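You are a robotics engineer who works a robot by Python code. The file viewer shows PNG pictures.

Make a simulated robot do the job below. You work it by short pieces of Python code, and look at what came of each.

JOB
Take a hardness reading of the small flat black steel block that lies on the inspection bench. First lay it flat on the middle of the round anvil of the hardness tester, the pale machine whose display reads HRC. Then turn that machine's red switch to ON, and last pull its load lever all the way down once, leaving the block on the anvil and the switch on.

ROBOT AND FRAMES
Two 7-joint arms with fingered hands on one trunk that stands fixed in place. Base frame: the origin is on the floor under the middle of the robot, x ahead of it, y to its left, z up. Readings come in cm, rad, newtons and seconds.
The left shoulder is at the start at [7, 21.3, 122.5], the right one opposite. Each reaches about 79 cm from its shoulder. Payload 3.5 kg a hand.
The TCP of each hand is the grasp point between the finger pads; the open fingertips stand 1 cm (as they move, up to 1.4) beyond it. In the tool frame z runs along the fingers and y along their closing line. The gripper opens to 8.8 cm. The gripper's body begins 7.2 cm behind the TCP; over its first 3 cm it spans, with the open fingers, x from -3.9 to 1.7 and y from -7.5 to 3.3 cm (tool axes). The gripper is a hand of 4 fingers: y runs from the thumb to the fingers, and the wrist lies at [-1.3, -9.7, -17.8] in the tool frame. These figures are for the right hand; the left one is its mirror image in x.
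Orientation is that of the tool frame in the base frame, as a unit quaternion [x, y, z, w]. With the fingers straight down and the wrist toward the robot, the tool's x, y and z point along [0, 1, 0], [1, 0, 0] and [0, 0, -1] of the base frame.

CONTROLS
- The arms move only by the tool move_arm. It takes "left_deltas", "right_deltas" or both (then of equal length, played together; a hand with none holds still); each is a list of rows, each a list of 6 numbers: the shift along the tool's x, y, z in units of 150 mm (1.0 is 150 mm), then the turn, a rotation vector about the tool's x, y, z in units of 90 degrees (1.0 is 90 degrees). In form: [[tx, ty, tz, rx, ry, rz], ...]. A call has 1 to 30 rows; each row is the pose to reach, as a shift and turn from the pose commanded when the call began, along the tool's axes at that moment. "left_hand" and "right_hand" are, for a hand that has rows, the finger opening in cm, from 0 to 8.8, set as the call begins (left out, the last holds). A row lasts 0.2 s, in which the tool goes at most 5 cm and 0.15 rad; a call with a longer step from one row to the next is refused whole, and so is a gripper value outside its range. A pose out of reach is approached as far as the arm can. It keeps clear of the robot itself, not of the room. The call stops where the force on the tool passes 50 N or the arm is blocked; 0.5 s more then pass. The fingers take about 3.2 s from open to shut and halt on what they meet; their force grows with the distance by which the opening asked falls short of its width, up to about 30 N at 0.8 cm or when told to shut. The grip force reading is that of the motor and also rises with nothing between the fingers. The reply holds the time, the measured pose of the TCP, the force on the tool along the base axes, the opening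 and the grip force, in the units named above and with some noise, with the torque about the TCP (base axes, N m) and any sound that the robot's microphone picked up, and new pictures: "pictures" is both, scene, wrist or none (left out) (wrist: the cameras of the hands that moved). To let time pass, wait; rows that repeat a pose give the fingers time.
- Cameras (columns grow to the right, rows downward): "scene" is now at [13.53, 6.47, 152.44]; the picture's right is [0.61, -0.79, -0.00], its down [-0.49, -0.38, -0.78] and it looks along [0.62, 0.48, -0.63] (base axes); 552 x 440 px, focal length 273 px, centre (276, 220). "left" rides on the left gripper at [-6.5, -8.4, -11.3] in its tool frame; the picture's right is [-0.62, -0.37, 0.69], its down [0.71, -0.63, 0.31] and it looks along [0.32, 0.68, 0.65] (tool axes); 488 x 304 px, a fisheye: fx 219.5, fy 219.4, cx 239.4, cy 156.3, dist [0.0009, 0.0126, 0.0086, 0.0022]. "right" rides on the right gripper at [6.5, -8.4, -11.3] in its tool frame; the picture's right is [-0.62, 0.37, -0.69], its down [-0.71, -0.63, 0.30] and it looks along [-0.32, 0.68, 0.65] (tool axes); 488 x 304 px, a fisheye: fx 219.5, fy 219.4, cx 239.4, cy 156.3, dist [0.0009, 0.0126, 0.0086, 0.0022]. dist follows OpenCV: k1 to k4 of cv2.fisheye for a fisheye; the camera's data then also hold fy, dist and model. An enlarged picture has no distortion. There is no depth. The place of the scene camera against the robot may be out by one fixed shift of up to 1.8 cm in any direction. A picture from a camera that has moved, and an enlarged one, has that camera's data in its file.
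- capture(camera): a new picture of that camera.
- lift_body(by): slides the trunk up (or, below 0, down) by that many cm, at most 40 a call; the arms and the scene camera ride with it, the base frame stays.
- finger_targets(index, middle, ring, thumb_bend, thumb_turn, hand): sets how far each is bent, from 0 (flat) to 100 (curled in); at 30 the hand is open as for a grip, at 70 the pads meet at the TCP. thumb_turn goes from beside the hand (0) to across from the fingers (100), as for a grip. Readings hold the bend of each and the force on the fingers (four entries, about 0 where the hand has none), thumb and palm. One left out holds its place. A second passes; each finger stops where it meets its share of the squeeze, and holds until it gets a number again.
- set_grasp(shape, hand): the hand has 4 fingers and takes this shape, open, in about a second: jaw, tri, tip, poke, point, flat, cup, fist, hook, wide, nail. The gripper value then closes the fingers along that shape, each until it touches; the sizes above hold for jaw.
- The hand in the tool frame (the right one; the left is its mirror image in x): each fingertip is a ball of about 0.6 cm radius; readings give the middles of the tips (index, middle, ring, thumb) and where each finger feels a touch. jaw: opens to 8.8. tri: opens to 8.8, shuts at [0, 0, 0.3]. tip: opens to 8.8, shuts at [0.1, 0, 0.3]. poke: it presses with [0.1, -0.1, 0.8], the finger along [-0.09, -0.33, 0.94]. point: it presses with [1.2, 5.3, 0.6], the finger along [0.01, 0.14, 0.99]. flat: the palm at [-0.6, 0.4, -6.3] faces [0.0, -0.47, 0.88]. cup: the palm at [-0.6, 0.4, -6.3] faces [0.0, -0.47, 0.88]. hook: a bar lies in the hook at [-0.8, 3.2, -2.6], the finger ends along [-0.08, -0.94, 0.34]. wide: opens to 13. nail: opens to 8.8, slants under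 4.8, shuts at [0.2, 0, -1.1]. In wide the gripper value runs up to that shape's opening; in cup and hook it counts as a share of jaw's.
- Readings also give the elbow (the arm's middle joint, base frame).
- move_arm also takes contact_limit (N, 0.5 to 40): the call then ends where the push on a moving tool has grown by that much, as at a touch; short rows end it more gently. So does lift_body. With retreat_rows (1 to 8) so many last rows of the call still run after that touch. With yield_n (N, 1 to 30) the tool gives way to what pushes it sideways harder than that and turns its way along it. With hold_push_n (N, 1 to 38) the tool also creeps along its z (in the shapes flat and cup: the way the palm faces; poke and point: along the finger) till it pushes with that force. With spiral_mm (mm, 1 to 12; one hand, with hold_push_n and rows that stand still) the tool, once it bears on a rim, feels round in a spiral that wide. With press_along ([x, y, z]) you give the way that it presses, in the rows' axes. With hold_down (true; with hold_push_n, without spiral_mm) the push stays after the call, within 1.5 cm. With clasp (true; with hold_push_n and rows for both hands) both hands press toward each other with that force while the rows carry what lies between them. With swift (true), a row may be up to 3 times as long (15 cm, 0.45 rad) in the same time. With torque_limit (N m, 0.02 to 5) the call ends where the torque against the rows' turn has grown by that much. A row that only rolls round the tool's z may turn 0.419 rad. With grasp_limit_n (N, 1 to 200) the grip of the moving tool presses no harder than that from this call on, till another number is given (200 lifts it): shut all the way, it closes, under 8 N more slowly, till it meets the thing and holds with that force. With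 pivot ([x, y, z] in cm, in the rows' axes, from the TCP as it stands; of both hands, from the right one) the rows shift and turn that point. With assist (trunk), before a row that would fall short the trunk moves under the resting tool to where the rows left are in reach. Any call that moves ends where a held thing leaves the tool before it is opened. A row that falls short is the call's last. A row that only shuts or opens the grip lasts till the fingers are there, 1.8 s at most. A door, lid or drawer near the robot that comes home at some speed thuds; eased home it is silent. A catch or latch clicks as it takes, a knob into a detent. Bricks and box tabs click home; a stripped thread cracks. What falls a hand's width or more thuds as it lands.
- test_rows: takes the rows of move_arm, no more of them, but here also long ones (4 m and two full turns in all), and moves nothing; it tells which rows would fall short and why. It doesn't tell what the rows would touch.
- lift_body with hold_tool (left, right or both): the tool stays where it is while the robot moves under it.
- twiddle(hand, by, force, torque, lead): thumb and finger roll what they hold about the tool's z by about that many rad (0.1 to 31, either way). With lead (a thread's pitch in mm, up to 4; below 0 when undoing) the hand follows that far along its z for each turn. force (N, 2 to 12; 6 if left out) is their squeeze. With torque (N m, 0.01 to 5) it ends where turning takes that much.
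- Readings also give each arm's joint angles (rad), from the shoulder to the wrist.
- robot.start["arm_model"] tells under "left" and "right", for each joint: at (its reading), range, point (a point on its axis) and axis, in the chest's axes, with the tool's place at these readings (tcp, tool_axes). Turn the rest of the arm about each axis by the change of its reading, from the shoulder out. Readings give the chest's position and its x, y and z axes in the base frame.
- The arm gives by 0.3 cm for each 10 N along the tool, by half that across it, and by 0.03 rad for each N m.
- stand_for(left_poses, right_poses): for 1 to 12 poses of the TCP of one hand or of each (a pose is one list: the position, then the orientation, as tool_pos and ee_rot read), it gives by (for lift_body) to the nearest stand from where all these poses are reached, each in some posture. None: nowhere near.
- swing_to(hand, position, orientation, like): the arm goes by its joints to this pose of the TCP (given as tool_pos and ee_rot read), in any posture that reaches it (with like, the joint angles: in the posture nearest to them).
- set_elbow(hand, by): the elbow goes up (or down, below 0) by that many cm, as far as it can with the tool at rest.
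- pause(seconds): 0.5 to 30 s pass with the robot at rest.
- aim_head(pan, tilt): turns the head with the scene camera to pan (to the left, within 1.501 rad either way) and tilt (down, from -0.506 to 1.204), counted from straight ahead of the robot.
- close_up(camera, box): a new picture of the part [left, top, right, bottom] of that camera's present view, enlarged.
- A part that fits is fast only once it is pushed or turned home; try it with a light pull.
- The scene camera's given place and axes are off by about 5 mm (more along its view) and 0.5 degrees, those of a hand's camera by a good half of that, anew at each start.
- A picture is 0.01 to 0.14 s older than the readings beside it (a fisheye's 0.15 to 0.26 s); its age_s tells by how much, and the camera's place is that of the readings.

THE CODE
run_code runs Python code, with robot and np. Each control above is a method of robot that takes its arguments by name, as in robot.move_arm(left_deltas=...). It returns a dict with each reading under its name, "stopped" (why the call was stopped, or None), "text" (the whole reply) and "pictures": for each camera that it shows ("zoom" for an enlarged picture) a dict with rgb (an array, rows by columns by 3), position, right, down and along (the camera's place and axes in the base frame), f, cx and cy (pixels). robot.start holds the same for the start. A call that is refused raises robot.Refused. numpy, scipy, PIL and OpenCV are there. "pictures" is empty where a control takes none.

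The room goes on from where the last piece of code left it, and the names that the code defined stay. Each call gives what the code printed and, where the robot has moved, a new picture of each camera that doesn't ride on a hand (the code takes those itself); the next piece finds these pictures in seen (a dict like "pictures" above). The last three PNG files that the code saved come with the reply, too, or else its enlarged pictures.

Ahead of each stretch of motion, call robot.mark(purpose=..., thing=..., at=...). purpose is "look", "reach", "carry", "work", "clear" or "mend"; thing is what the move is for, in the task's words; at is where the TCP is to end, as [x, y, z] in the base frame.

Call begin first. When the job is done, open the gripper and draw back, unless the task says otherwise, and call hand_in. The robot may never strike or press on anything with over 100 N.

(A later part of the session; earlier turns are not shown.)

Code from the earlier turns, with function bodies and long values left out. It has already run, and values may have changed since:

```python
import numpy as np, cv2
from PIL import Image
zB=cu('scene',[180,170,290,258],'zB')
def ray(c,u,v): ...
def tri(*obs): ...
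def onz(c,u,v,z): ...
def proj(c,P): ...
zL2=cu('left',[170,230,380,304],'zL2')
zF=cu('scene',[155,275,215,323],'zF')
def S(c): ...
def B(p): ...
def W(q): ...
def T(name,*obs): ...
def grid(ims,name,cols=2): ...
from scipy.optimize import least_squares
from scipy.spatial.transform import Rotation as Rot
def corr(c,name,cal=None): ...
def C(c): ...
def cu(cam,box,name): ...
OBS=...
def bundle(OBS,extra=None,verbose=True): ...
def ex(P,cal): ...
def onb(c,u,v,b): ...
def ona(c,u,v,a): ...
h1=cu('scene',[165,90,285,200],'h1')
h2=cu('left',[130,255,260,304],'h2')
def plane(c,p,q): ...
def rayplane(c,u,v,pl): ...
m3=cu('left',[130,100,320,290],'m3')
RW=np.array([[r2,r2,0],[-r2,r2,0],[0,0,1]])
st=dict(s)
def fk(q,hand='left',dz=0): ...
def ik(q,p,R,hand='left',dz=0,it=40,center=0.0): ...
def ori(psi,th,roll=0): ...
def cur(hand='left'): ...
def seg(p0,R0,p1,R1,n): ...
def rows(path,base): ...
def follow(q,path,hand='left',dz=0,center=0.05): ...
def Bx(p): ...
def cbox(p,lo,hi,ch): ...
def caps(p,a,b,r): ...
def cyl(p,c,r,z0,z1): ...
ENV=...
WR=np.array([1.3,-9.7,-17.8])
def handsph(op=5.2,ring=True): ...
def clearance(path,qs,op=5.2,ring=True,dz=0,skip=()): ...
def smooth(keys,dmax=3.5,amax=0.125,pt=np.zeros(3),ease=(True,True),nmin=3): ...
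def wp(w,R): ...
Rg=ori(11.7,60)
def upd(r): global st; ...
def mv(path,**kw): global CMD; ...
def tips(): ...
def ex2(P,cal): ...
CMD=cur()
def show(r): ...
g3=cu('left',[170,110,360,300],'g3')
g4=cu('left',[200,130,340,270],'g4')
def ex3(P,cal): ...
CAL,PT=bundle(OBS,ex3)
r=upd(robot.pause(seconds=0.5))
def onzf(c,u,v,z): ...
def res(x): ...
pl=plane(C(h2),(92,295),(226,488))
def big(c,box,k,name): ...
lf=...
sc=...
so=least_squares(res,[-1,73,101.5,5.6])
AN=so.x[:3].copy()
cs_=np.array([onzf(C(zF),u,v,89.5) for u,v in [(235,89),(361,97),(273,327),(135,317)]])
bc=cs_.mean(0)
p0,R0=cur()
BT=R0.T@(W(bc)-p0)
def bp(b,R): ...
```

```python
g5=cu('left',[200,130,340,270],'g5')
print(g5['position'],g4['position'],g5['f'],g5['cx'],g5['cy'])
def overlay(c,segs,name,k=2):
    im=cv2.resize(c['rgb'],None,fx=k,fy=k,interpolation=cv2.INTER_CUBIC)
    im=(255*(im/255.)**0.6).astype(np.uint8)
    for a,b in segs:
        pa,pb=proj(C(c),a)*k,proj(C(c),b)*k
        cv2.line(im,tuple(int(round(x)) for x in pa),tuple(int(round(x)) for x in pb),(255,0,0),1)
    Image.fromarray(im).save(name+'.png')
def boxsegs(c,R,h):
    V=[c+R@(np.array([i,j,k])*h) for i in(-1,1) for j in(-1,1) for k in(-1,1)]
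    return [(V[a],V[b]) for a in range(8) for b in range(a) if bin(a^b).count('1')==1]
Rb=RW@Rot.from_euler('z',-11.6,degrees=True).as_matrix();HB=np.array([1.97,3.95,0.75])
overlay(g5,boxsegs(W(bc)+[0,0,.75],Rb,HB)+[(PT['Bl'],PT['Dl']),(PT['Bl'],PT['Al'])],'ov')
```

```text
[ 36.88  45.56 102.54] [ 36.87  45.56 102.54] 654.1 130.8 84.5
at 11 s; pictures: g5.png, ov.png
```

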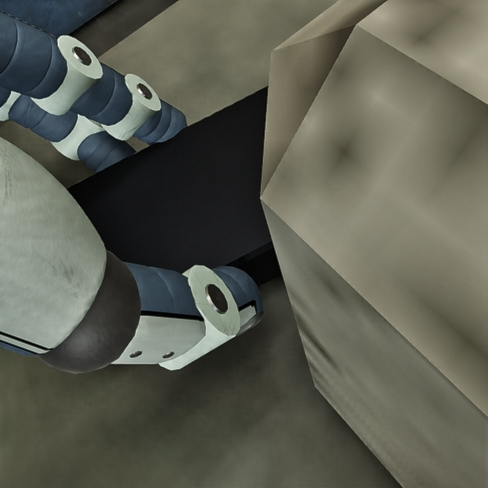

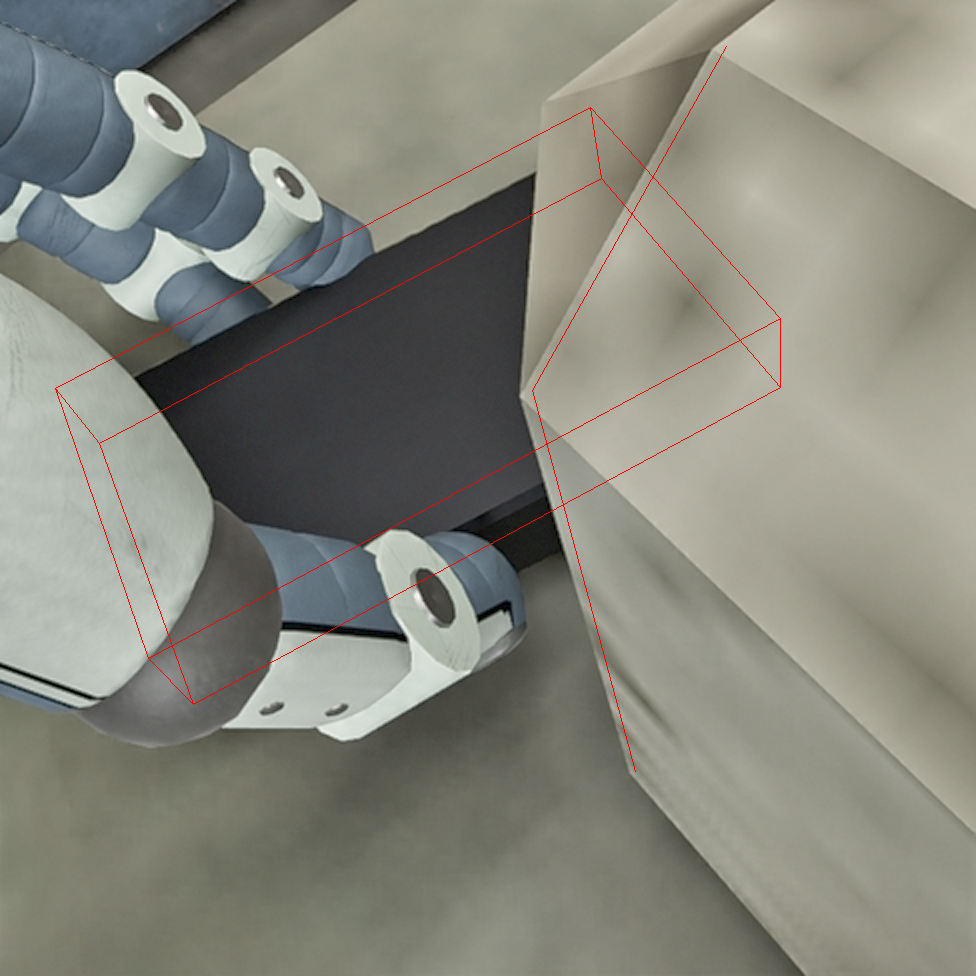

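```python
p0,R0=cur()
print(st['left_touch'])
sg=[]
for t,c in zip([(-0.7,1.89,0.65),(1.1,2.11,0.8),(-0.1,-2.09,0.3)],[(-0.75,2.25,0.77),(0.92,2.45,0.45),(0.02,-2.57,0.34)]):
    sg.append((p0+R0@np.array(t),p0+R0@np.array(c)))
    cc=p0+R0@np.array(c);d=cc-C(g5)['position'];d/=np.linalg.norm(d);e1=np.cross(d,[0,0,1]);e1/=np.linalg.norm(e1);e2=np.cross(d,e1)
    A=np.linspace(0,2*np.pi,20);Q=[cc+0.6*(np.cos(a)*e1+np.sin(a)*e2) for a in A];sg+=list(zip(Q[:-1],Q[1:]))
overlay(g5,sg,'ov')
overlay(g3,boxsegs(W(bc)+[0,0,.75],Rb,HB)+[(PT['Bl'],PT['Dl']),(PT['Bl'],PT['Al'])],'ov2')
```

```text
[[-0.65, 1.92, 0.69], [1.13, 2.11, 0.75], None, [-0.1, -2.04, 0.32]]
at 11 s; pictures: ov.png, ov2.png
```

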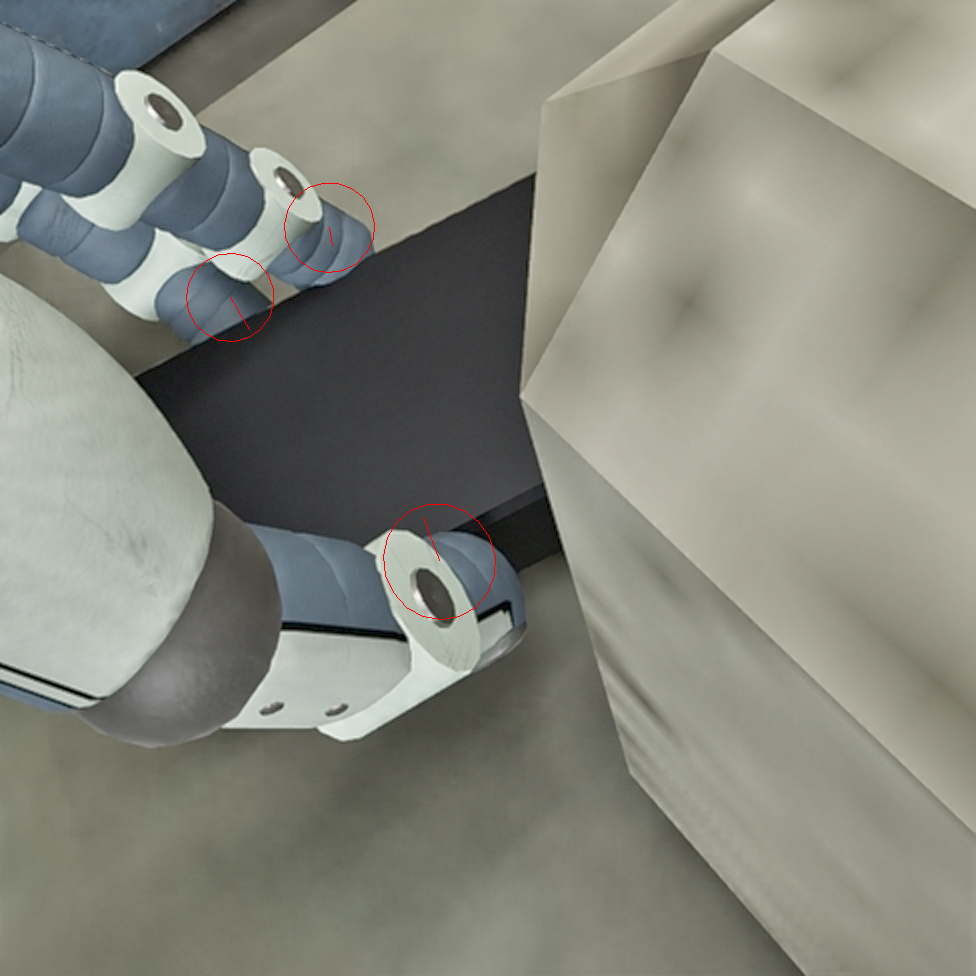

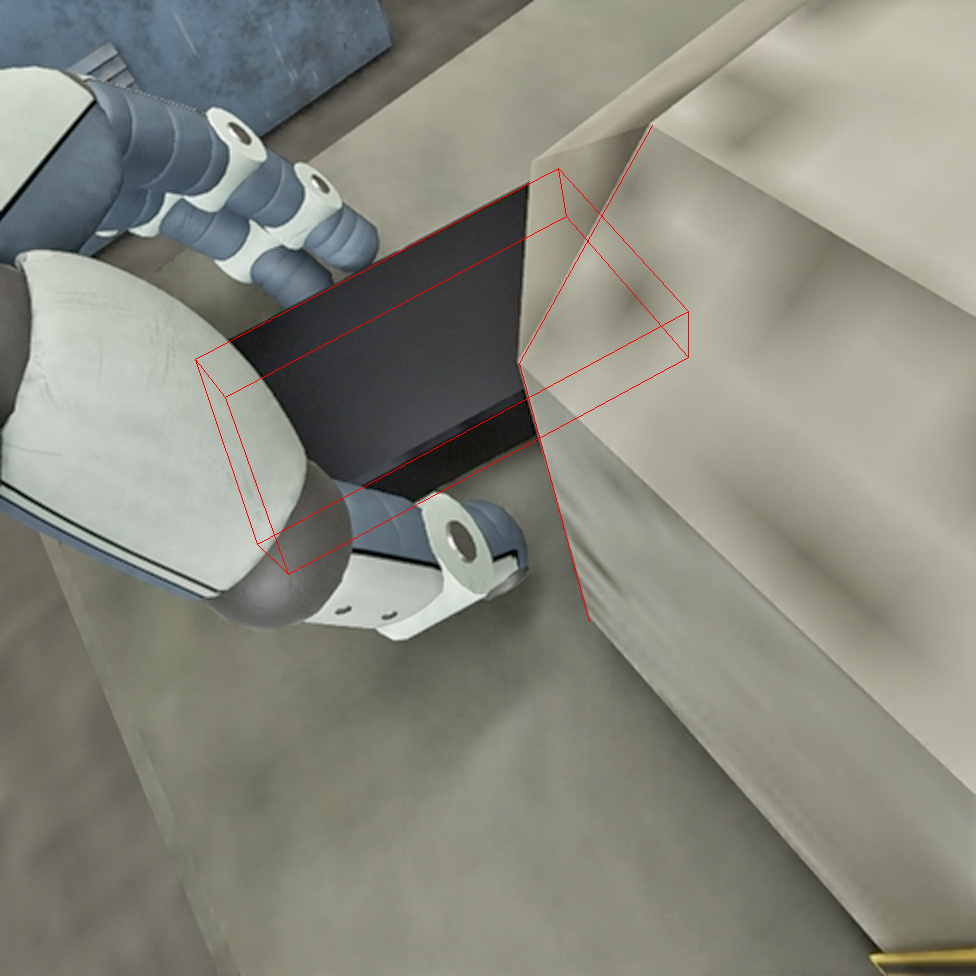

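```python
Rp=ori(70,60);pp=bp(AN,Rp)[0]
robot.mark(purpose='carry',thing='black steel block',at=list(map(float,pp)))
p0,R0=CMD
path=[(p0+W([-0.35*h,-0.15*h,h]),R0) for h in [0.25,0.6,1.1,1.6,2.0]]
r=mv(path);show(r);print(tips())
g6=cu('left',[200,120,360,280],'g6')
p1,R1=cur()
BT=BT+np.array([0,-0.55,0])
Rbt=Rg.T@Rb
overlay(g6,boxsegs(p1+R1@BT+[0,0,.75],R1@Rbt,HB),'ov')
```

```text
stopped: stopped in row 5 (left hand): the held thing left the tool; the commanded pose is now the measured one | B [-15.29  59.81  91.36] err [-0.05  -0.025 -0.13 ] [0.001 0.001 0.002]
clock: 12.7
left_tool_pos: [31.48, 53.11, 91.36]
left_ee_rot: [-0.28, 0.924, 0.076, 0.249]
left_ft_force: [0.3, -0.6, -0.1]
left_wrist_torque: [-0.01, -0.02, -0.02]
left_width: 1.86
left_gripper_force: 0.2
left_shape: fingers
left_bend: [58.0, 55.0, 8.0, 59.0, 100.0]
left_finger forces: [0.1, 0.0, 0.1, 0.0, 0.1, 0.0]
left_fingertips: [[-0.54, 1.51, 0.55], [0.98, 2.18, 0.45], [2.59, 7.5, -1.39], [-0.11, -1.8, 0.17]]
left_joint angles: [2.185, 0.778, -0.019, 2.14, 1.134, 0.525, 1.934]
left_elbow: [25.96, 41.94, 132.17]
left joints allow a turn about the tool's z of: [0.873, -2.094]
trunk travel left (down, up): [-78.8, 5.2]
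chest position: [0.26, 0.3, 122.49]
stopped in row 5 (left hand): the held thing left the tool; the commanded pose is now the measured one
[[-16.631  60.838  91.158]
 [-17.555  59.631  90.481]
 [-23.224  58.399  91.267]
 [-13.494  59.64   91.267]]
at 13 s; pictures: scene, g6.png, ov.png
```

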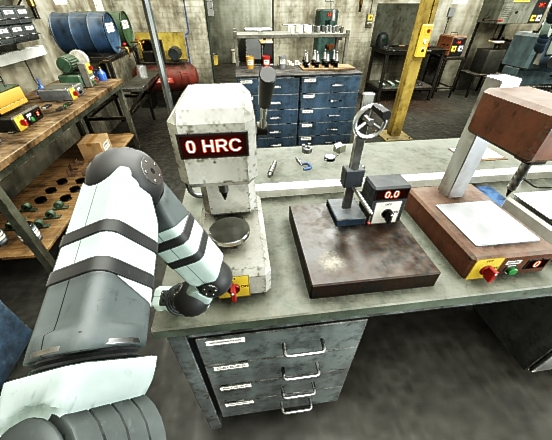

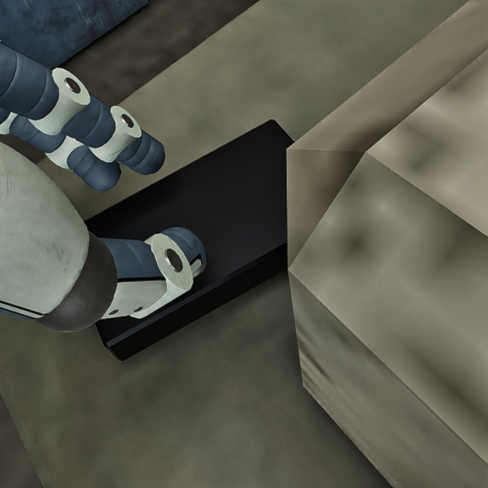

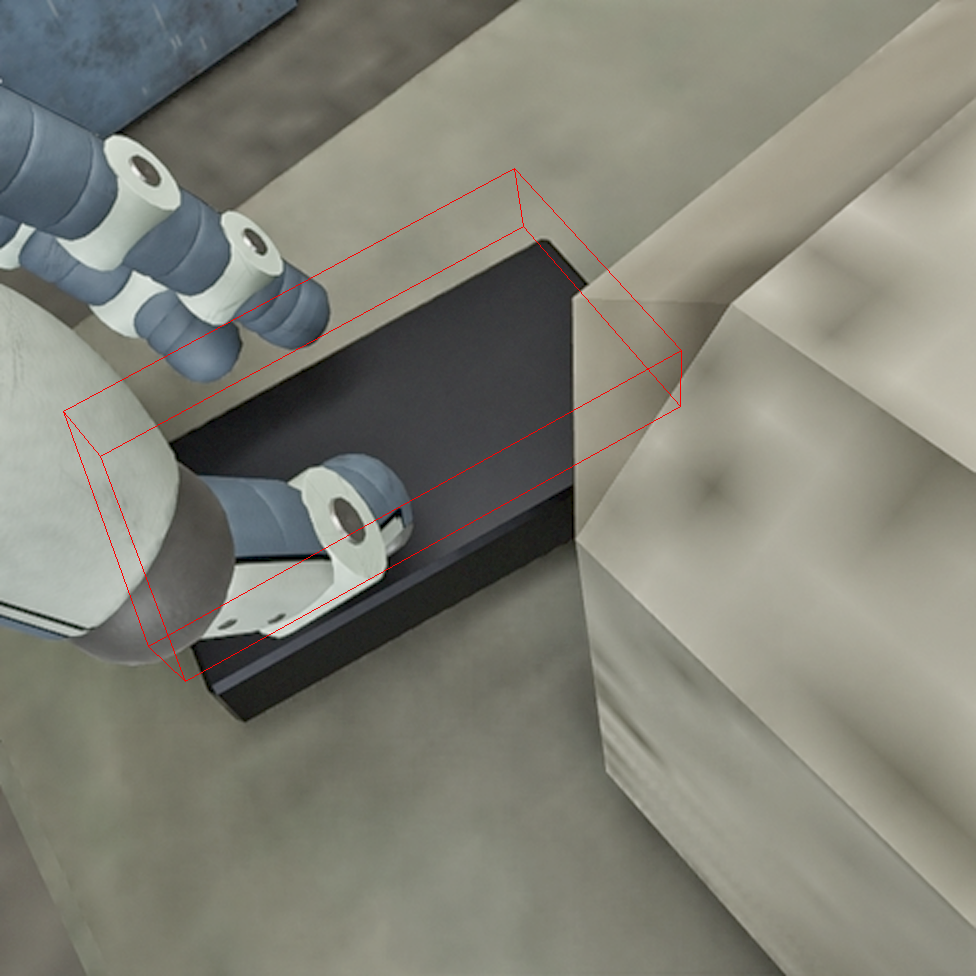

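```python
print('FL',onzf(C(g6),272,119,89.5),'NRb',onzf(C(g6),122,361,88.02),'NRt',onzf(C(g6),107,345,89.45),'left edge',onzf(C(g6),85,221,89.5),'rb',onzf(C(g6),287,270,88.02))
print('Dl',onzf(C(g6),303,385,89.53))
def toolcam(c):
    return dict(c,position=np.array([-6.5,-8.4,-11.3]),right=np.array([-0.62,-0.37,0.692]),down=np.array([0.7155,-0.6285,0.305]),along=np.array([0.322,0.684,0.6547]))
def onx(c,u,v,x):
    o,d=ray(toolcam(c),u,v);return o+d*(x-o[0])/d[0]
for nm,c,th,tt,ix,it_ in [('open',m3,(366,324),(398,372),(266,107),None),('g3',g3,(231,270),(244,271),(160,92),(173,119)),('loaded',g5,(217,298),(235,294),(144,91),(166,122)),('g6',g6,(174,260),(181,252),(128,121),(145,155))]:
    print(nm,'thumb IP',onx(c,*th,-0.75),'tip',onx(c,*tt,0),'| index DIP',onx(c,*ix,-1.2),'tip',onx(c,*it_,-0.55) if it_ else None)
g7=cu('left',[205,140,295,230],'g7')
```

```text
FL [-15.382  64.932  89.5  ] NRb [-13.035  56.497  88.02 ] NRt [-13.084  56.504  89.45 ] left edge [-16.718  58.053  89.5  ] rb [-11.924  61.969  88.02 ]
Dl [-9.209 59.829 89.53 ]
open thumb IP [-0.75  -4.377 -1.148] tip [ 0.    -5.221  0.47 ] | index DIP [-1.2    4.347 -0.833] tip None
g3 thumb IP [-0.75  -3.837 -1.353] tip [ 0.    -3.23   0.617] | index DIP [-1.2    3.712 -0.554] tip [-0.55   3.29   0.539]
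loaded thumb IP [-0.75  -3.181 -1.04 ] tip [ 0.    -2.312  1.094] | index DIP [-1.2    2.821 -0.056] tip [-0.55   2.936  1.505]
g6 thumb IP [-0.75  -2.662 -0.961] tip [ 0.    -1.575  0.944] | index DIP [-1.2    2.082 -0.189] tip [-0.55   1.671  0.964]
at 13 s; pictures: g7.png
```

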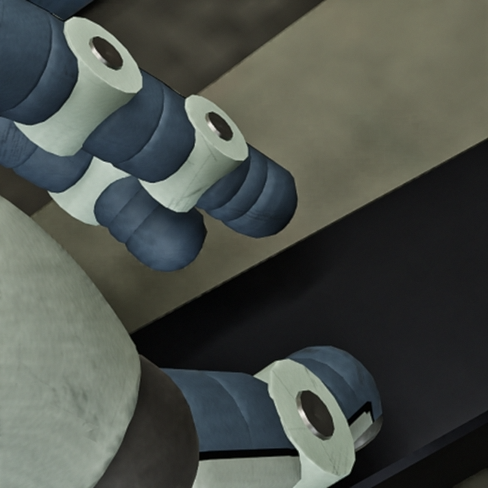

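```python
blk=np.array([-14.58,60.85]);hd=np.radians(11.2);ub=np.array([np.sin(hd),np.cos(hd)]);wb=np.array([np.cos(hd),-np.sin(hd)])
Rg=Rot.from_rotvec(W([*ub,0])*np.radians(-1.5)).as_matrix()@ori(9,48)
robot.mark(purpose='mend',thing='black steel block',at=list(map(float,W([*(blk-0.6*ub-0.3*wb),89.1]))))
r=upd(robot.finger_targets(index=47,middle=0,ring=0,thumb_bend=49,hand='left'))
print(st['left_bend'],st['left_fingertips'])
print([Bx(Rg@np.array(t)) for t in st['left_fingertips']])
```

```text
[47.0, 11.0, 1.0, 51.0, 99.0] [[-0.48, 3.12, 0.3], [0.95, 7.69, -0.71], [2.66, 8.25, -2.0], [-0.05, -2.99, 0.17]]
[array([-2.996,  1.039,  0.016]), array([-7.775,  0.035, -0.308]), array([-8.657, -1.986, -0.506]), array([ 2.978, -0.319, -0.015])]
at 14 s; pictures: scene
```

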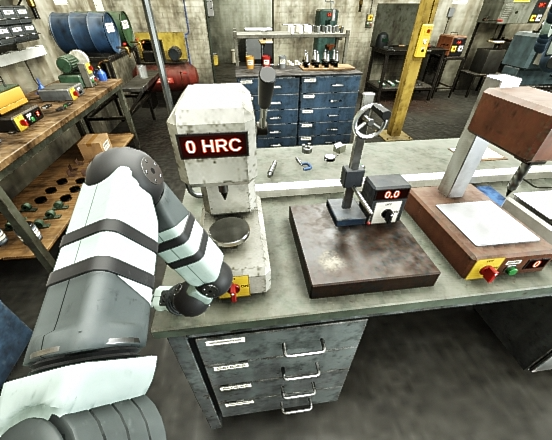

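```python
CMD=cur()
pg=W([*(blk-0.62*ub-0.22*wb),88.98])
path=smooth([CMD,(W([*(blk-1.5*ub+0.05*wb),90.5]),Rg),(W([*(blk-1.3*ub+0.05*wb),89.5]),Rg),(pg,Rg)],dmax=0.5,amax=0.07)
print(len(path),robot.test_rows(left_deltas=rows(path,CMD))['text'])
r=mv(path,contact_limit=3);show(r);print(tips())
g8=cu('left',[200,120,360,280],'g8')
```

```text
9 every row is in reach
left fingertips at the last pose, as now bent (base frame): [[30.7, 56.0, 89.0], [26.6, 58.6, 88.7], [24.6, 57.8, 88.4], [34.0, 50.8, 88.9]]
stopped: None | B [-14.81  60.39  89.  ] err [0.102 0.109 0.02 ] [-0.004 -0.003  0.   ]
clock: 16.1
left_tool_pos: [32.23, 53.18, 89.0]
left_ee_rot: [-0.294, 0.887, 0.097, 0.343]
left_ft_force: [-0.5, 0.0, 0.6]
left_wrist_torque: [0.03, 0.0, 0.0]
left_width: 4.63
left_gripper_force: 0.1
left_shape: fingers
left_bend: [47.0, 0.0, 1.0, 41.0, 100.0]
left_finger forces: [0.1, 0.0, 0.1, 0.1, 0.0, 0.0]
left_fingertips: [[-0.48, 3.12, 0.3], [0.81, 8.85, -1.63], [2.66, 8.25, -2.0], [-0.05, -2.99, 0.17]]
left_joint angles: [1.918, 0.649, 0.019, 2.093, 1.141, 0.667, 2.335]
left_elbow: [30.42, 39.3, 127.58]
left joints allow a turn about the tool's z of: [1.222, -2.094]
trunk travel left (down, up): [-78.8, 5.2]
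chest position: [0.19, 0.18, 122.51]
[[-17.81   61.432  89.003]
 [-23.835  60.108  89.415]
 [-23.468  58.403  88.478]
 [-11.836  60.076  88.995]]
at 16 s; pictures: scene, g8.png
```

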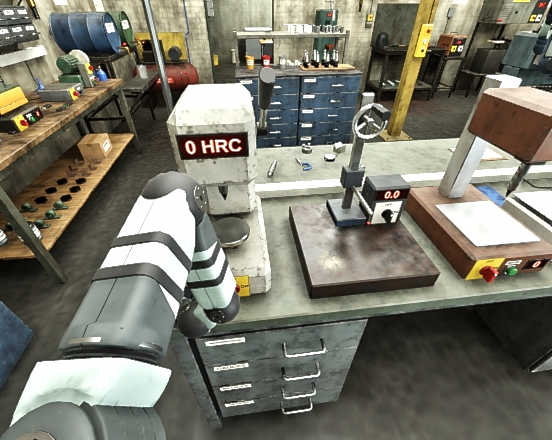

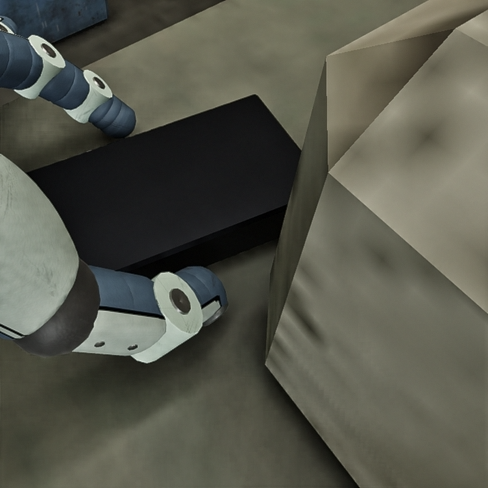

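```python
FL=onzf(C(g8),256,94,89.5);LE=onzf(C(g8),28,173,89.5);print(FL,LE,np.degrees(np.arctan2(*(FL-LE)[:2])),onzf(C(g8),266,364,89.53),onzf(C(g8),329,173,96.52))
cv_=FL[:2]-3.92*ub+1.95*wb
for z in [88.7,88.85,89.0]:
  for nm,u,v in [('thumb',197,296),('index',117,120)]:
    d=onzf(C(g8),u,v,z)[:2]-cv_;print(z,nm,d@ub,d@wb)
overlay(g8,boxsegs(W([*cv_,88.75]),Rb,HB)+[(W([*(cv_-4*wb),88.8]),W([*(cv_+4*wb),88.8]))],'ov')
```

```text
[-15.525  65.071  89.5  ] [-16.872  57.811  89.5  ] 10.513450135849668 [-9.343 59.974 89.53 ] [-9.307 59.881 96.52 ]
88.7 thumb -0.40608924612525793 2.9019137429733326
88.7 index -0.24128599622480934 -3.407032245231294
88.85 thumb -0.437731640412406 2.9601178967278896
88.85 index -0.2747847191932367 -3.2777647028988204
89.0 thumb -0.4693740346995526 3.018322050482454
89.0 index -0.30828344216167586 -3.148497160566334
at 16 s; pictures: ov.png
```

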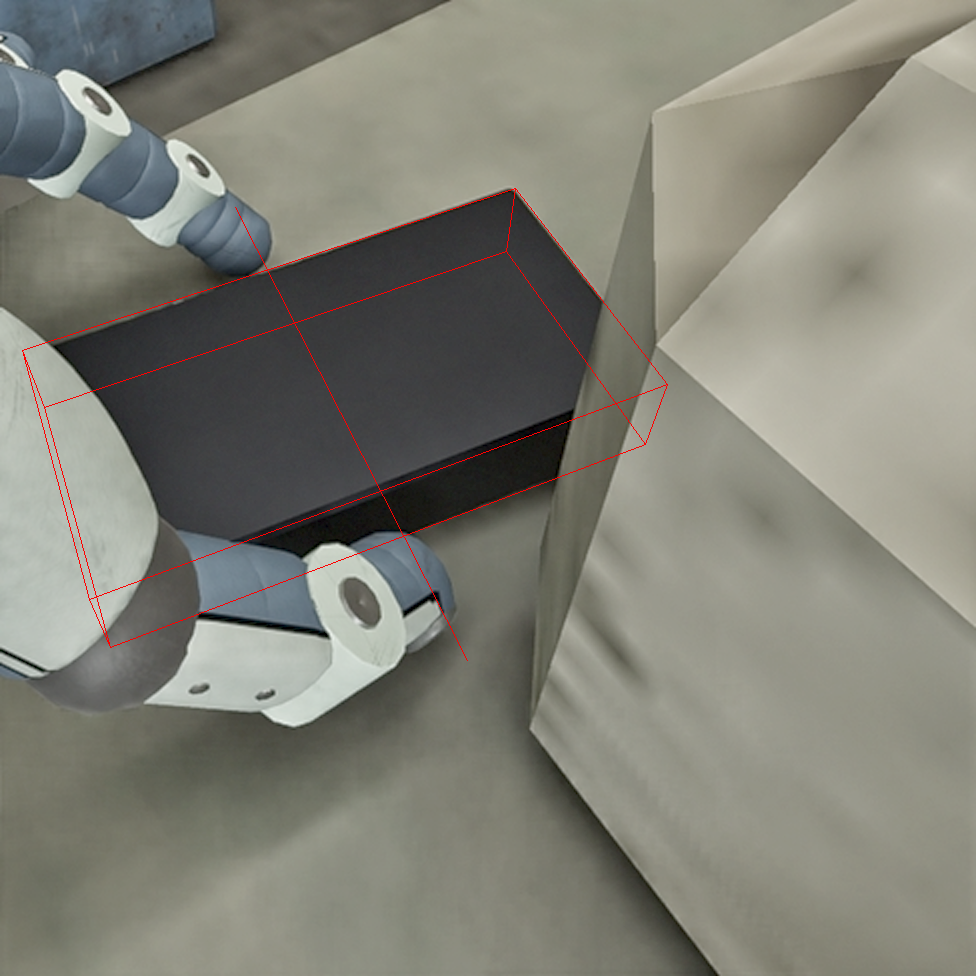

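```python
r=upd(robot.finger_targets(index=80,thumb_bend=80,hand='left'))
show(r);print(tips())
def touches():
    p,R=cur();return [None if t is None else Bx(p+R@np.array(t)) for t in st.get('left_touch',[])]
print(touches())
g9=cu('left',[200,120,360,280],'g9')
```

```text
clock: 17.3
left_tool_pos: [32.55, 52.98, 89.31]
left_ee_rot: [-0.293, 0.886, 0.096, 0.347]
left_ft_force: [3.3, -1.3, 10.0]
left_mean force: [1.06, -1.16, 3.24]
left_wrist_torque: [-0.17, -0.19, 0.04]
left_width: 3.15
left_gripper_force: 20.7
left_shape: fingers
left_bend: [45.0, 0.0, 1.0, 80.0, 100.0]
left_finger forces: [15.9, 0.1, 0.0, 0.0, 25.8, 0.0]
left_fingertips: [[-1.01, 3.18, 0.43], [0.84, 9.02, -1.69], [2.66, 8.25, -2.0], [0.28, -1.21, 0.39]]
left_touch: [[-1.02, 2.84, 0.35], -, -, [0.5, -1.11, 0.7]]
left_joint angles: [1.923, 0.649, 0.021, 2.091, 1.143, 0.67, 2.337]
left_elbow: [30.05, 39.08, 128.19]
trunk travel left (down, up): [-78.8, 5.2]
chest position: [0.34, 0.06, 122.53]
[[-17.431  62.01   89.563]
 [-23.648  60.179  89.699]
 [-23.103  58.514  88.733]
 [-13.228  60.338  88.873]]
[array([-17.105,  61.91 ,  89.641]), None, None, array([-13.307,  60.396,  88.493])]
at 17 s; pictures: scene, g9.png
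```

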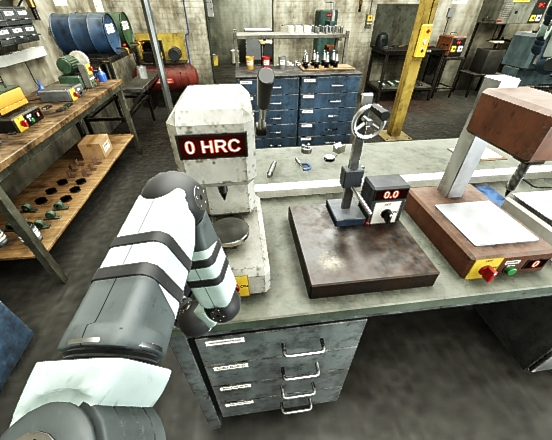

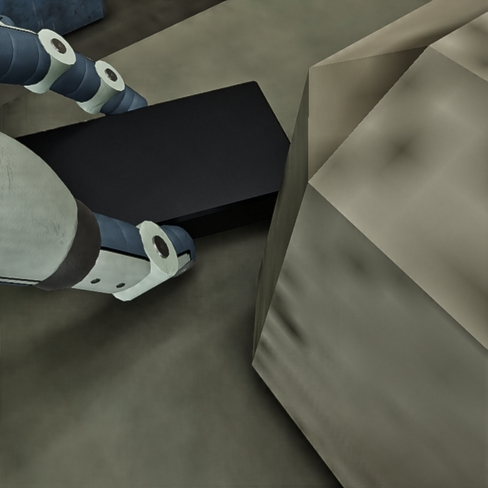

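```python
robot.mark(purpose='carry',thing='black steel block',at=list(map(float,W(AN+[-0.3,-0.6,1.2]))))
p0,R0=CMD
path=[(p0+W([-0.3*h,-0.2*h,h]),R0) for h in [0.3,0.8,1.4,2.0,2.4]]
r=mv(path);show(r);print(tips(),touches())
g10=cu('left',[190,110,360,280],'g10')
```

```text
stopped: None | B [-15.63  59.78  91.46] err [ 0.009 -0.026  0.08 ] [-0.005 -0.     0.001]
clock: 18.6
left_tool_pos: [31.22, 53.32, 91.46]
left_ee_rot: [-0.294, 0.887, 0.098, 0.342]
left_ft_force: [-0.1, 0.4, -4.3]
left_wrist_torque: [-0.09, -0.05, 0.0]
left_width: 3.15
left_gripper_force: 16.0
left_shape: fingers
left_bend: [46.0, 0.0, 1.0, 90.0, 100.0]
left_finger forces: [15.3, 0.0, 0.0, 0.0, 16.5, 0.1]
left_fingertips: [[-1.23, 3.09, 0.4], [0.87, 9.06, -1.74], [2.66, 8.25, -2.0], [1.89, -0.27, -0.14]]
left_touch: [[-0.98, 2.87, 0.31], -, -, [1.64, 0.01, -0.1]]
left_joint angles: [2.026, 0.663, -0.035, 2.185, 1.164, 0.677, 2.34]
left_elbow: [29.08, 39.57, 130.05]
left joints allow a turn about the tool's z of: [0.873, -2.094]
trunk travel left (down, up): [-78.8, 5.2]
chest position: [0.36, 0.21, 122.48]
[[-18.509  61.43   91.894]
 [-24.874  59.401  91.934]
 [-24.281  57.78   90.961]
 [-15.563  58.245  90.316]] [array([-18.327,  61.152,  91.801]), None, None, array([-15.81 ,  58.5  ,  90.445])]
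at 19 s; pictures: scene, g10.png
```

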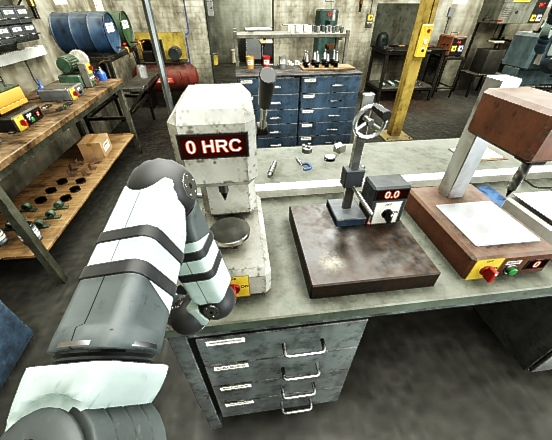

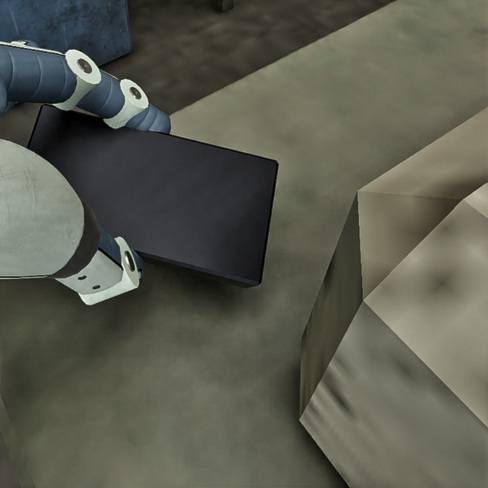

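```python
robot.mark(purpose='mend',thing='black steel block',at=list(map(float,CMD[0])))
r=mv([CMD]*3,grasp_limit_n=8);show(r);print(tips(),touches())
g11=cu('left',[190,110,360,280],'g11')
```

```text
stopped: None | B [-15.61  59.81  91.46] err [0.03 0.01 0.08] [-0.005  0.    -0.   ]
clock: 19.4
left_tool_pos: [31.26, 53.33, 91.46]
left_ee_rot: [-0.293, 0.887, 0.098, 0.342]
left_ft_force: [0.5, 0.5, -3.9]
left_mean force: [0.08, 0.0, -4.08]
left_wrist_torque: [-0.06, -0.01, -0.03]
left_width: 3.21
left_gripper_force: 9.1
left_shape: fingers
left_bend: [46.0, 0.0, 1.0, 87.0, 100.0]
left_finger forces: [8.7, 0.0, 0.0, 0.0, 10.0, 0.1]
left_fingertips: [[-1.23, 3.09, 0.4], [0.88, 9.12, -1.8], [2.66, 8.25, -2.0], [2.09, -0.18, -0.13]]
left_touch: [[-1.03, 2.78, 0.35], -, -, [1.71, 0.01, -0.13]]
left_joint angles: [2.025, 0.663, -0.033, 2.183, 1.166, 0.677, 2.342]
left_elbow: [29.08, 39.33, 130.15]
left joints allow a turn about the tool's z of: [0.873, -2.094]
trunk travel left (down, up): [-78.8, 5.2]
chest position: [0.38, 0.21, 122.48]
[[-18.484  61.471  91.897]
 [-24.921  59.415  91.977]
 [-24.264  57.83   90.966]
 [-15.653  58.153  90.173]] [array([-18.205,  61.241,  91.809]), None, None, array([-15.802,  58.465,  90.42 ])]
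at 19 s; pictures: scene, g11.png
```

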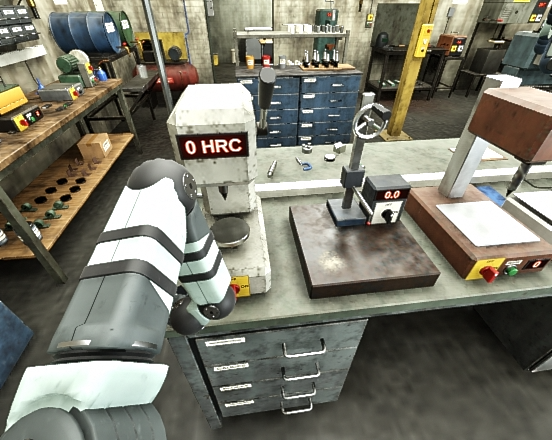

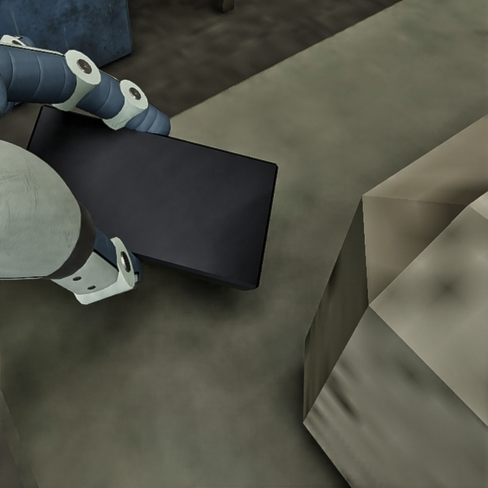

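```python
overlay(g11,[],'ov',2)
```

```text
at 19 s; pictures: ov.png
```

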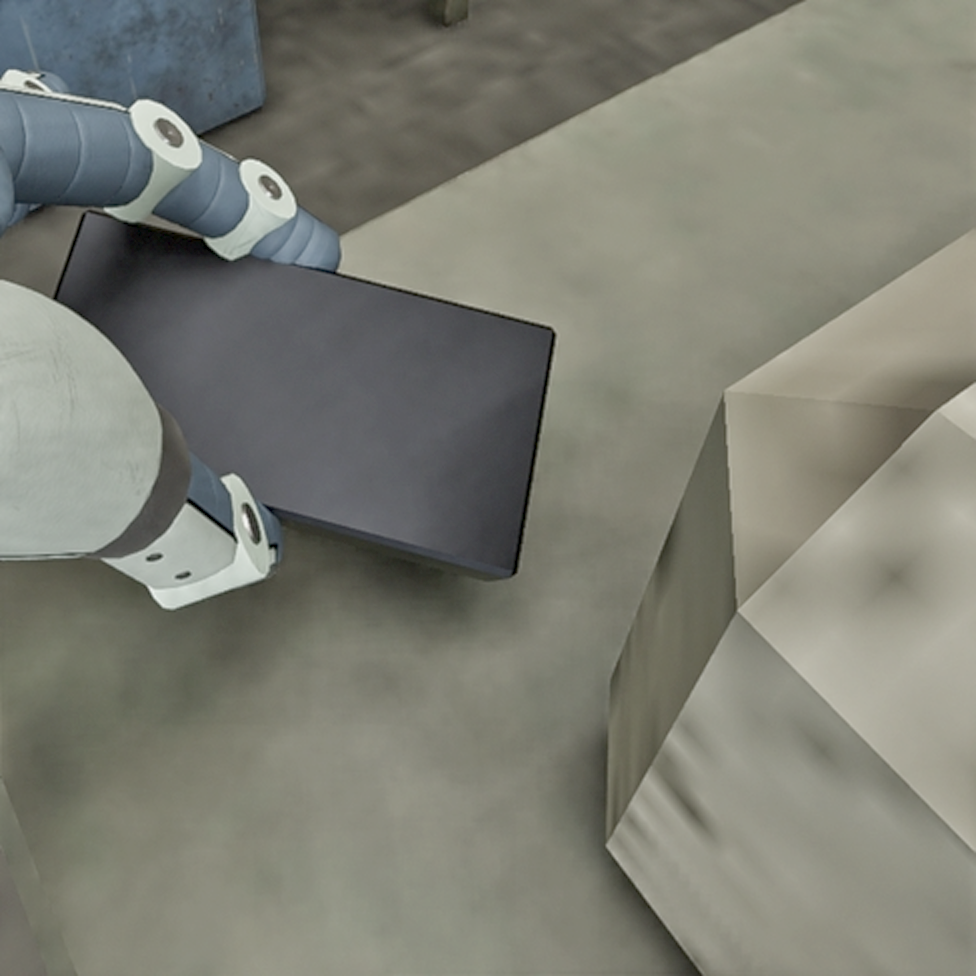

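```python
HB=np.array([1.97,3.94,0.74])
def fitblock(c,pts,lines,c0,R0):
    cc=C(c)
    def res(x):
        R=Rot.from_rotvec(x[3:]).as_matrix()@R0;r=[]
        V=lambda s_:proj(cc,x[:3]+R@(np.array(s_)*(HB-0.03)))
        for s_,uv in pts:r+=list(V(s_)-np.array(uv))
        for s1,s2,uv in lines:
            a,b=V(s1),V(s2);d=(b-a)/np.linalg.norm(b-a);e=np.array(uv)-a;r.append(d[0]*e[1]-d[1]*e[0])
        return r
    so=least_squares(res,np.r_[c0,0,0,0]);R=Rot.from_rotvec(so.x[3:]).as_matrix()@R0
    print('res',so.fun,'centre',Bx(so.x[:3]),'\nw',Bx(R[:,0]),'u',Bx(R[:,1]),'n',Bx(R[:,2]))
    return so.x[:3],R
bcw,bR=fitblock(g11,[((-1,1,1),(277.5,164)),((1,1,1),(258,287)),((-1,-1,1),(42,105)),((1,1,-1),(247,290))],[((-1,-1,1),(1,-1,1),(27,150)),((1,-1,1),(1,1,1),(138,255))],W([-16.7,59.7,91]),RW@Rot.from_euler('yz',[20,-45],degrees=True).as_matrix())
overlay(g11,boxsegs(bcw,bR,HB),'ov')
p1,R1=cur();nT=R1.T@bR[:,2];cT=R1.T@(bcw+W([-0.38,0.12,0])-p1);print('n tool',nT,'c tool',cT)
for nm,P in [('cam',(-6.85,-9.1,-12)),('wrist',WR),('ring',(2.66,8.25,-2)),('thumb',(2.09,-.18,-.13)),('index',(-1.23,3.09,.4))]:
    print(nm,bR.T@R1@(np.array(P)-cT))
```

```text
res [-0.06  -0.468  0.224  0.08   0.451  0.095 -0.371  0.08  -0.189 -0.259] centre [-16.688  59.759  90.871] 
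w [ 0.631 -0.7   -0.334] u [ 0.674  0.708 -0.209] n [ 0.383 -0.093  0.919]
n tool [-0.58  -0.417 -0.7  ] c tool [0.489 1.47  0.302]
cam [ 4.28   0.485 17.273]
wrist [10.988 -6.948 16.854]
ring [-3.14  -6.324 -2.477]
thumb [ 2.335 -0.121  0.062]
index [-2.35  -0.043  0.253]
at 19 s; pictures: ov.png
```

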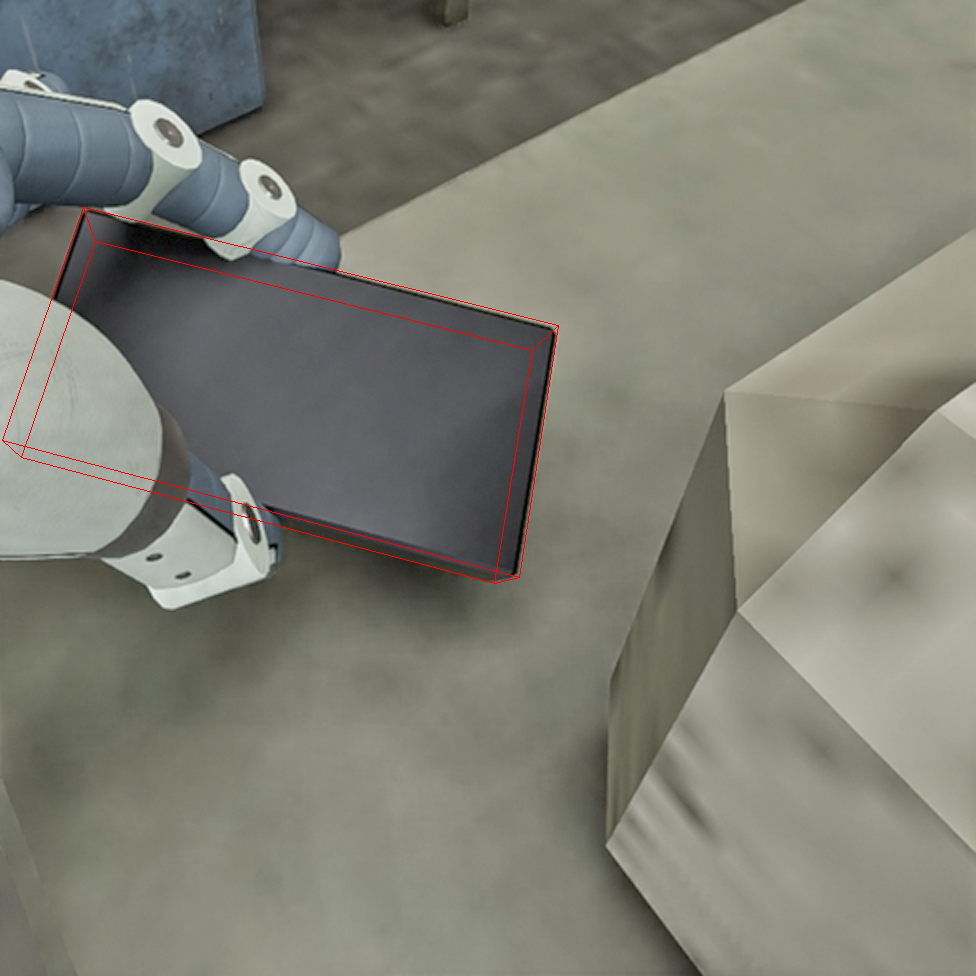

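```python
print('bench left edge',onzf(C(g11),170,117,88),onzf(C(g11),402,0,88),'front',onzf(C(g11),0,410,88))
cT=cT+R1.T@bR[:,2]*0.08
ax=np.cross(bR[:,2],[0,0,1]);Rl=Rot.from_rotvec(ax/np.linalg.norm(ax)*np.arccos(bR[2,2])).as_matrix()
R2=Rl@R1
def cp(c,R):return (W(c)-R@cT,R)
dn=cp([-17.2,59.9,88.75],R2)
print('heading',Bx(Rl@bR[:,1]))
for P in [(2.66,8.25,-2),(2.6,7,-3),(2.6,5.5,-4),(2.6,3.5,-5.5),(0.88,9.1,-1.8),(0.9,7,-3.2),(3.9,2,-6.5)]:print(P,Bx(dn[0]+R2@np.array(P)))
path=smooth([CMD,cp([-17.2,59.9,89.5],R2)],dmax=0.6,amax=0.09,pt=cT,ease=(True,False))
path+=seg(*path[-1],*cp([-17.2,59.9,88.4],R2),6)
o=follow(st['left_joint angles'],path);print(o[-1],clearance(path,[q for q,e in o],4,False))
print(len(path),robot.test_rows(left_deltas=rows(path,CMD))['text'])
```

```text
bench left edge [-21.491  63.88   88.   ] [-21.459  78.58   88.   ] front [-14.391  53.095  88.   ]
heading [0.716 0.698 0.   ]
(2.66, 8.25, -2) [-23.92   57.735  86.193]
(2.6, 7, -3) [-23.218  57.031  87.449]
(2.6, 5.5, -4) [-22.282  56.245  88.775]
(2.6, 3.5, -5.5) [-21.104  55.1    90.658]
(0.88, 9.1, -1.8) [-24.866  59.393  86.731]
(0.9, 7, -3.2) [-23.553  58.276  88.575]
(3.9, 2, -6.5) [-19.975  53.272  91.23 ]
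(array([ 2.412,  0.859, -0.526,  2.173,  0.313,  0.697,  1.689]), np.float64(3.3091136238809176e-09)) {'bench': (-1.04, 11, 'h5'), 'base': (1.69, 0, 'h1'), 'head': (10.81, 0, 'fore'), 'column': (24.77, 5, 'h0'), 'anvil': (9.74, 0, 'h16'), 'indenter': (15.88, 0, 'h16'), 'switch': (9.82, 0, 'h13'), 'lever': (16.49, 0, 'fore'), 'plate': (25.27, 0, 'fore'), 'gauge': (33.53, 0, 'fore')}
12 every row is in reach
left fingertips at the last pose, as now bent (base frame): [[30.2, 56.8, 88.5], [24.4, 59.5, 86.3], [23.9, 57.6, 85.8], [30.1, 52.0, 88.4]]
at 19 s; pictures: scene
```

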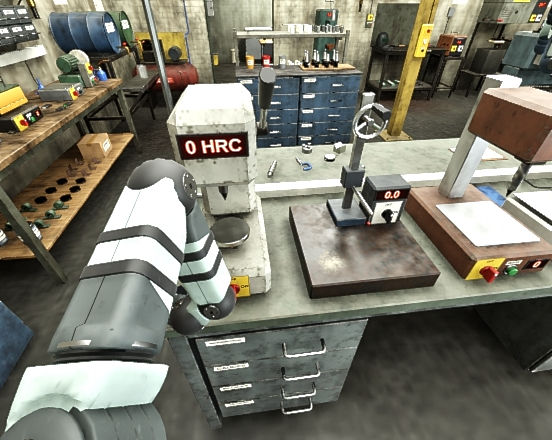

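```python
R2=Rot.from_rotvec(0.87*ax/np.linalg.norm(ax)*np.arccos(bR[2,2])).as_matrix()@R1
path=smooth([CMD,cp([-17.5,60,89.6],R2)],dmax=0.6,amax=0.09,pt=cT,ease=(True,False))
path+=seg(*path[-1],*cp([-17.5,60,88.4],R2),6)
robot.mark(purpose='mend',thing='black steel block',at=list(map(float,cp([-17.5,60,88.8],R2)[0])))
r=mv(path,contact_limit=3.5);show(r);print(tips(),touches())
g12=cu('left',[190,110,360,280],'g12');overlay(g12,[],'ov')
```

```text
stopped: stopped in row 10 (left hand): the force on the tool changed by as much as was asked; the commanded pose now lies on the row's line, as far along as the tool got | B [-16.13  59.97  89.99] err [ 0.196 -0.035  0.621] [-0.008 -0.001  0.006]
clock: 22.0
left_tool_pos: [31.0, 53.81, 89.99]
left_ee_rot: [-0.353, 0.857, -0.064, 0.371]
left_ft_force: [0.4, -1.1, -2.4]
left_wrist_torque: [-0.06, -0.04, 0.0]
left_width: 3.21
left_gripper_force: 8.4
left_shape: fingers
left_bend: [47.0, 0.0, 1.0, 87.0, 100.0]
left_finger forces: [8.7, 0.1, 0.0, 0.0, 9.1, 0.0]
left_fingertips: [[-1.17, 3.07, 0.44], [0.88, 9.12, -1.8], [2.66, 8.25, -2.0], [2.01, -0.51, -0.12]]
left_touch: [[-1.03, 2.8, 0.38], -, -, [1.84, -0.19, -0.02]]
left_joint angles: [2.519, 0.97, -0.45, 2.189, 0.569, 0.728, 1.693]
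left_elbow: [18.37, 46.46, 133.75]
left joints allow a turn about the tool's z of: [1.745, -1.92]
trunk travel left (down, up): [-78.9, 5.1]
chest position: [0.33, 0.24, 122.48]
stopped in row 10 (left hand): the force on the tool changed by as much as was asked; the commanded pose now lies on the row's line, as far along as the tool got
[[-18.932  61.565  89.225]
 [-25.075  59.406  87.374]
 [-24.128  57.754  86.79 ]
 [-15.455  58.229  89.079]] [array([-18.689,  61.383,  89.286]), None, None, array([-15.733,  58.465,  88.989])]
at 22 s; pictures: scene, g12.png, ov.png
```

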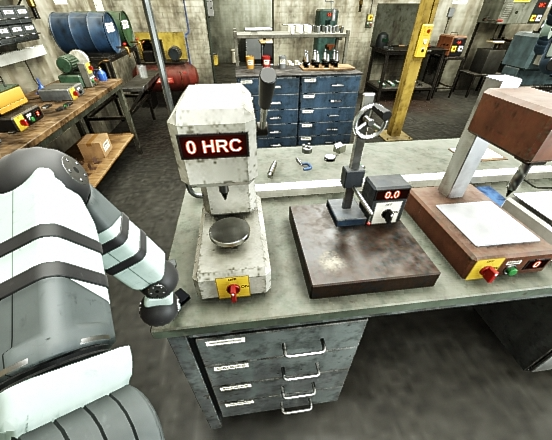

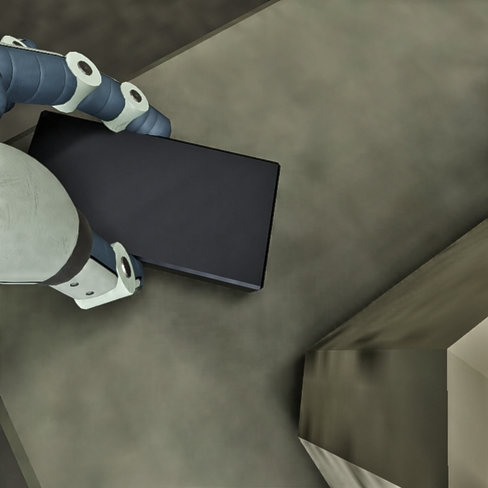

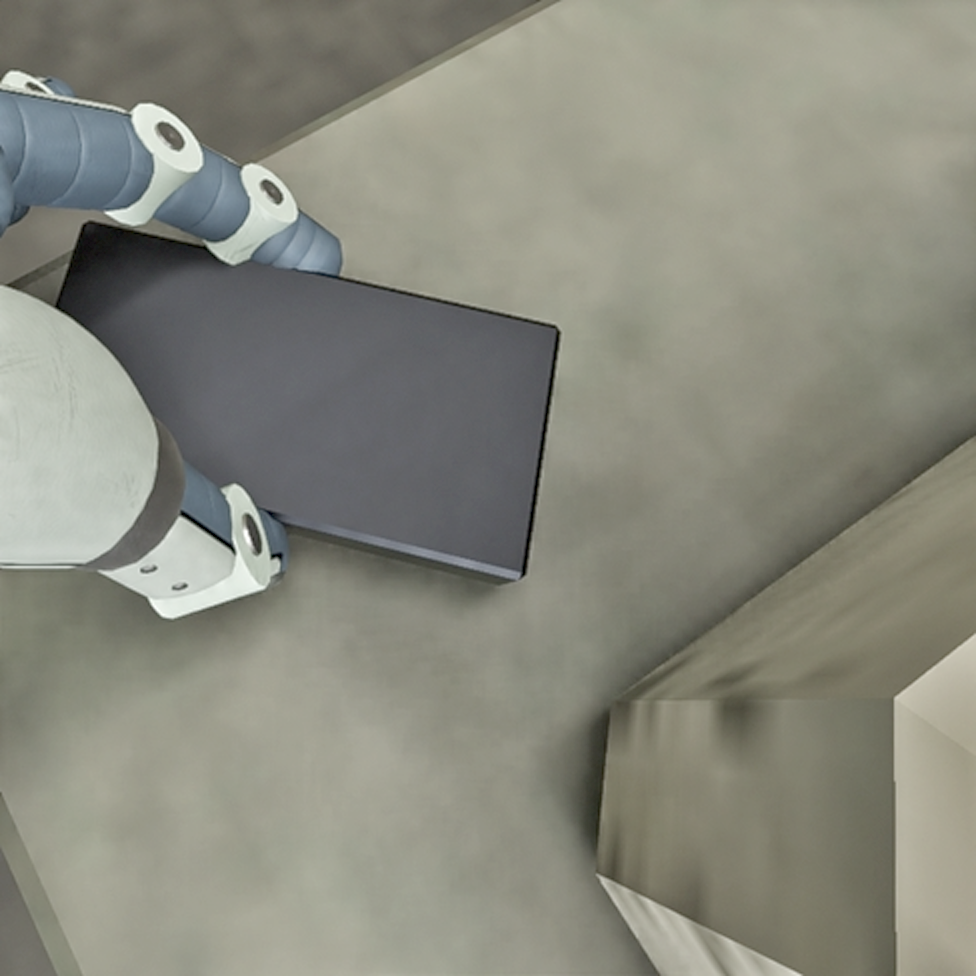

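```python
r=upd(robot.finger_targets(index=43,thumb_bend=45,thumb_turn=92,hand='left'));show(r);print(tips(),touches())
g13=cu('left',[190,110,360,280],'g13');overlay(g13,[],'ov')
s13=cu('scene',[155,275,215,323],'s13')
```

```text
clock: 23.2
left_tool_pos: [30.99, 53.76, 89.97]
left_ee_rot: [-0.352, 0.857, -0.062, 0.371]
left_ft_force: [-1.0, 1.0, 0.0]
left_mean force: [-0.27, 0.28, -0.57]
left_wrist_torque: [-0.02, -0.02, -0.02]
left_width: 5.04
left_gripper_force: 0.4
left_shape: fingers
left_bend: [43.0, 0.0, 1.0, 33.0, 100.0]
left_finger forces: [0.4, 0.0, 0.0, 0.1, 0.0, 0.0]
left_fingertips: [[-0.72, 3.62, 0.34], [0.91, 9.22, -1.92], [2.66, 8.25, -2.0], [1.25, -2.71, 0.37]]
left_touch: [[-0.53, 3.14, 0.22], -, -, -]
left_joint angles: [2.512, 0.972, -0.443, 2.187, 0.574, 0.731, 1.698]
left_elbow: [18.55, 46.48, 133.42]
trunk travel left (down, up): [-78.9, 5.1]
chest position: [0.23, 0.32, 122.51]
[[-19.395  61.18   88.822]
 [-25.19   59.289  87.419]
 [-24.113  57.72   86.796]
 [-13.316  58.792  89.96 ]] [array([-18.974,  60.895,  88.972]), None, None, None]
at 23 s; pictures: scene, g13.png, ov.png, s13.png
```

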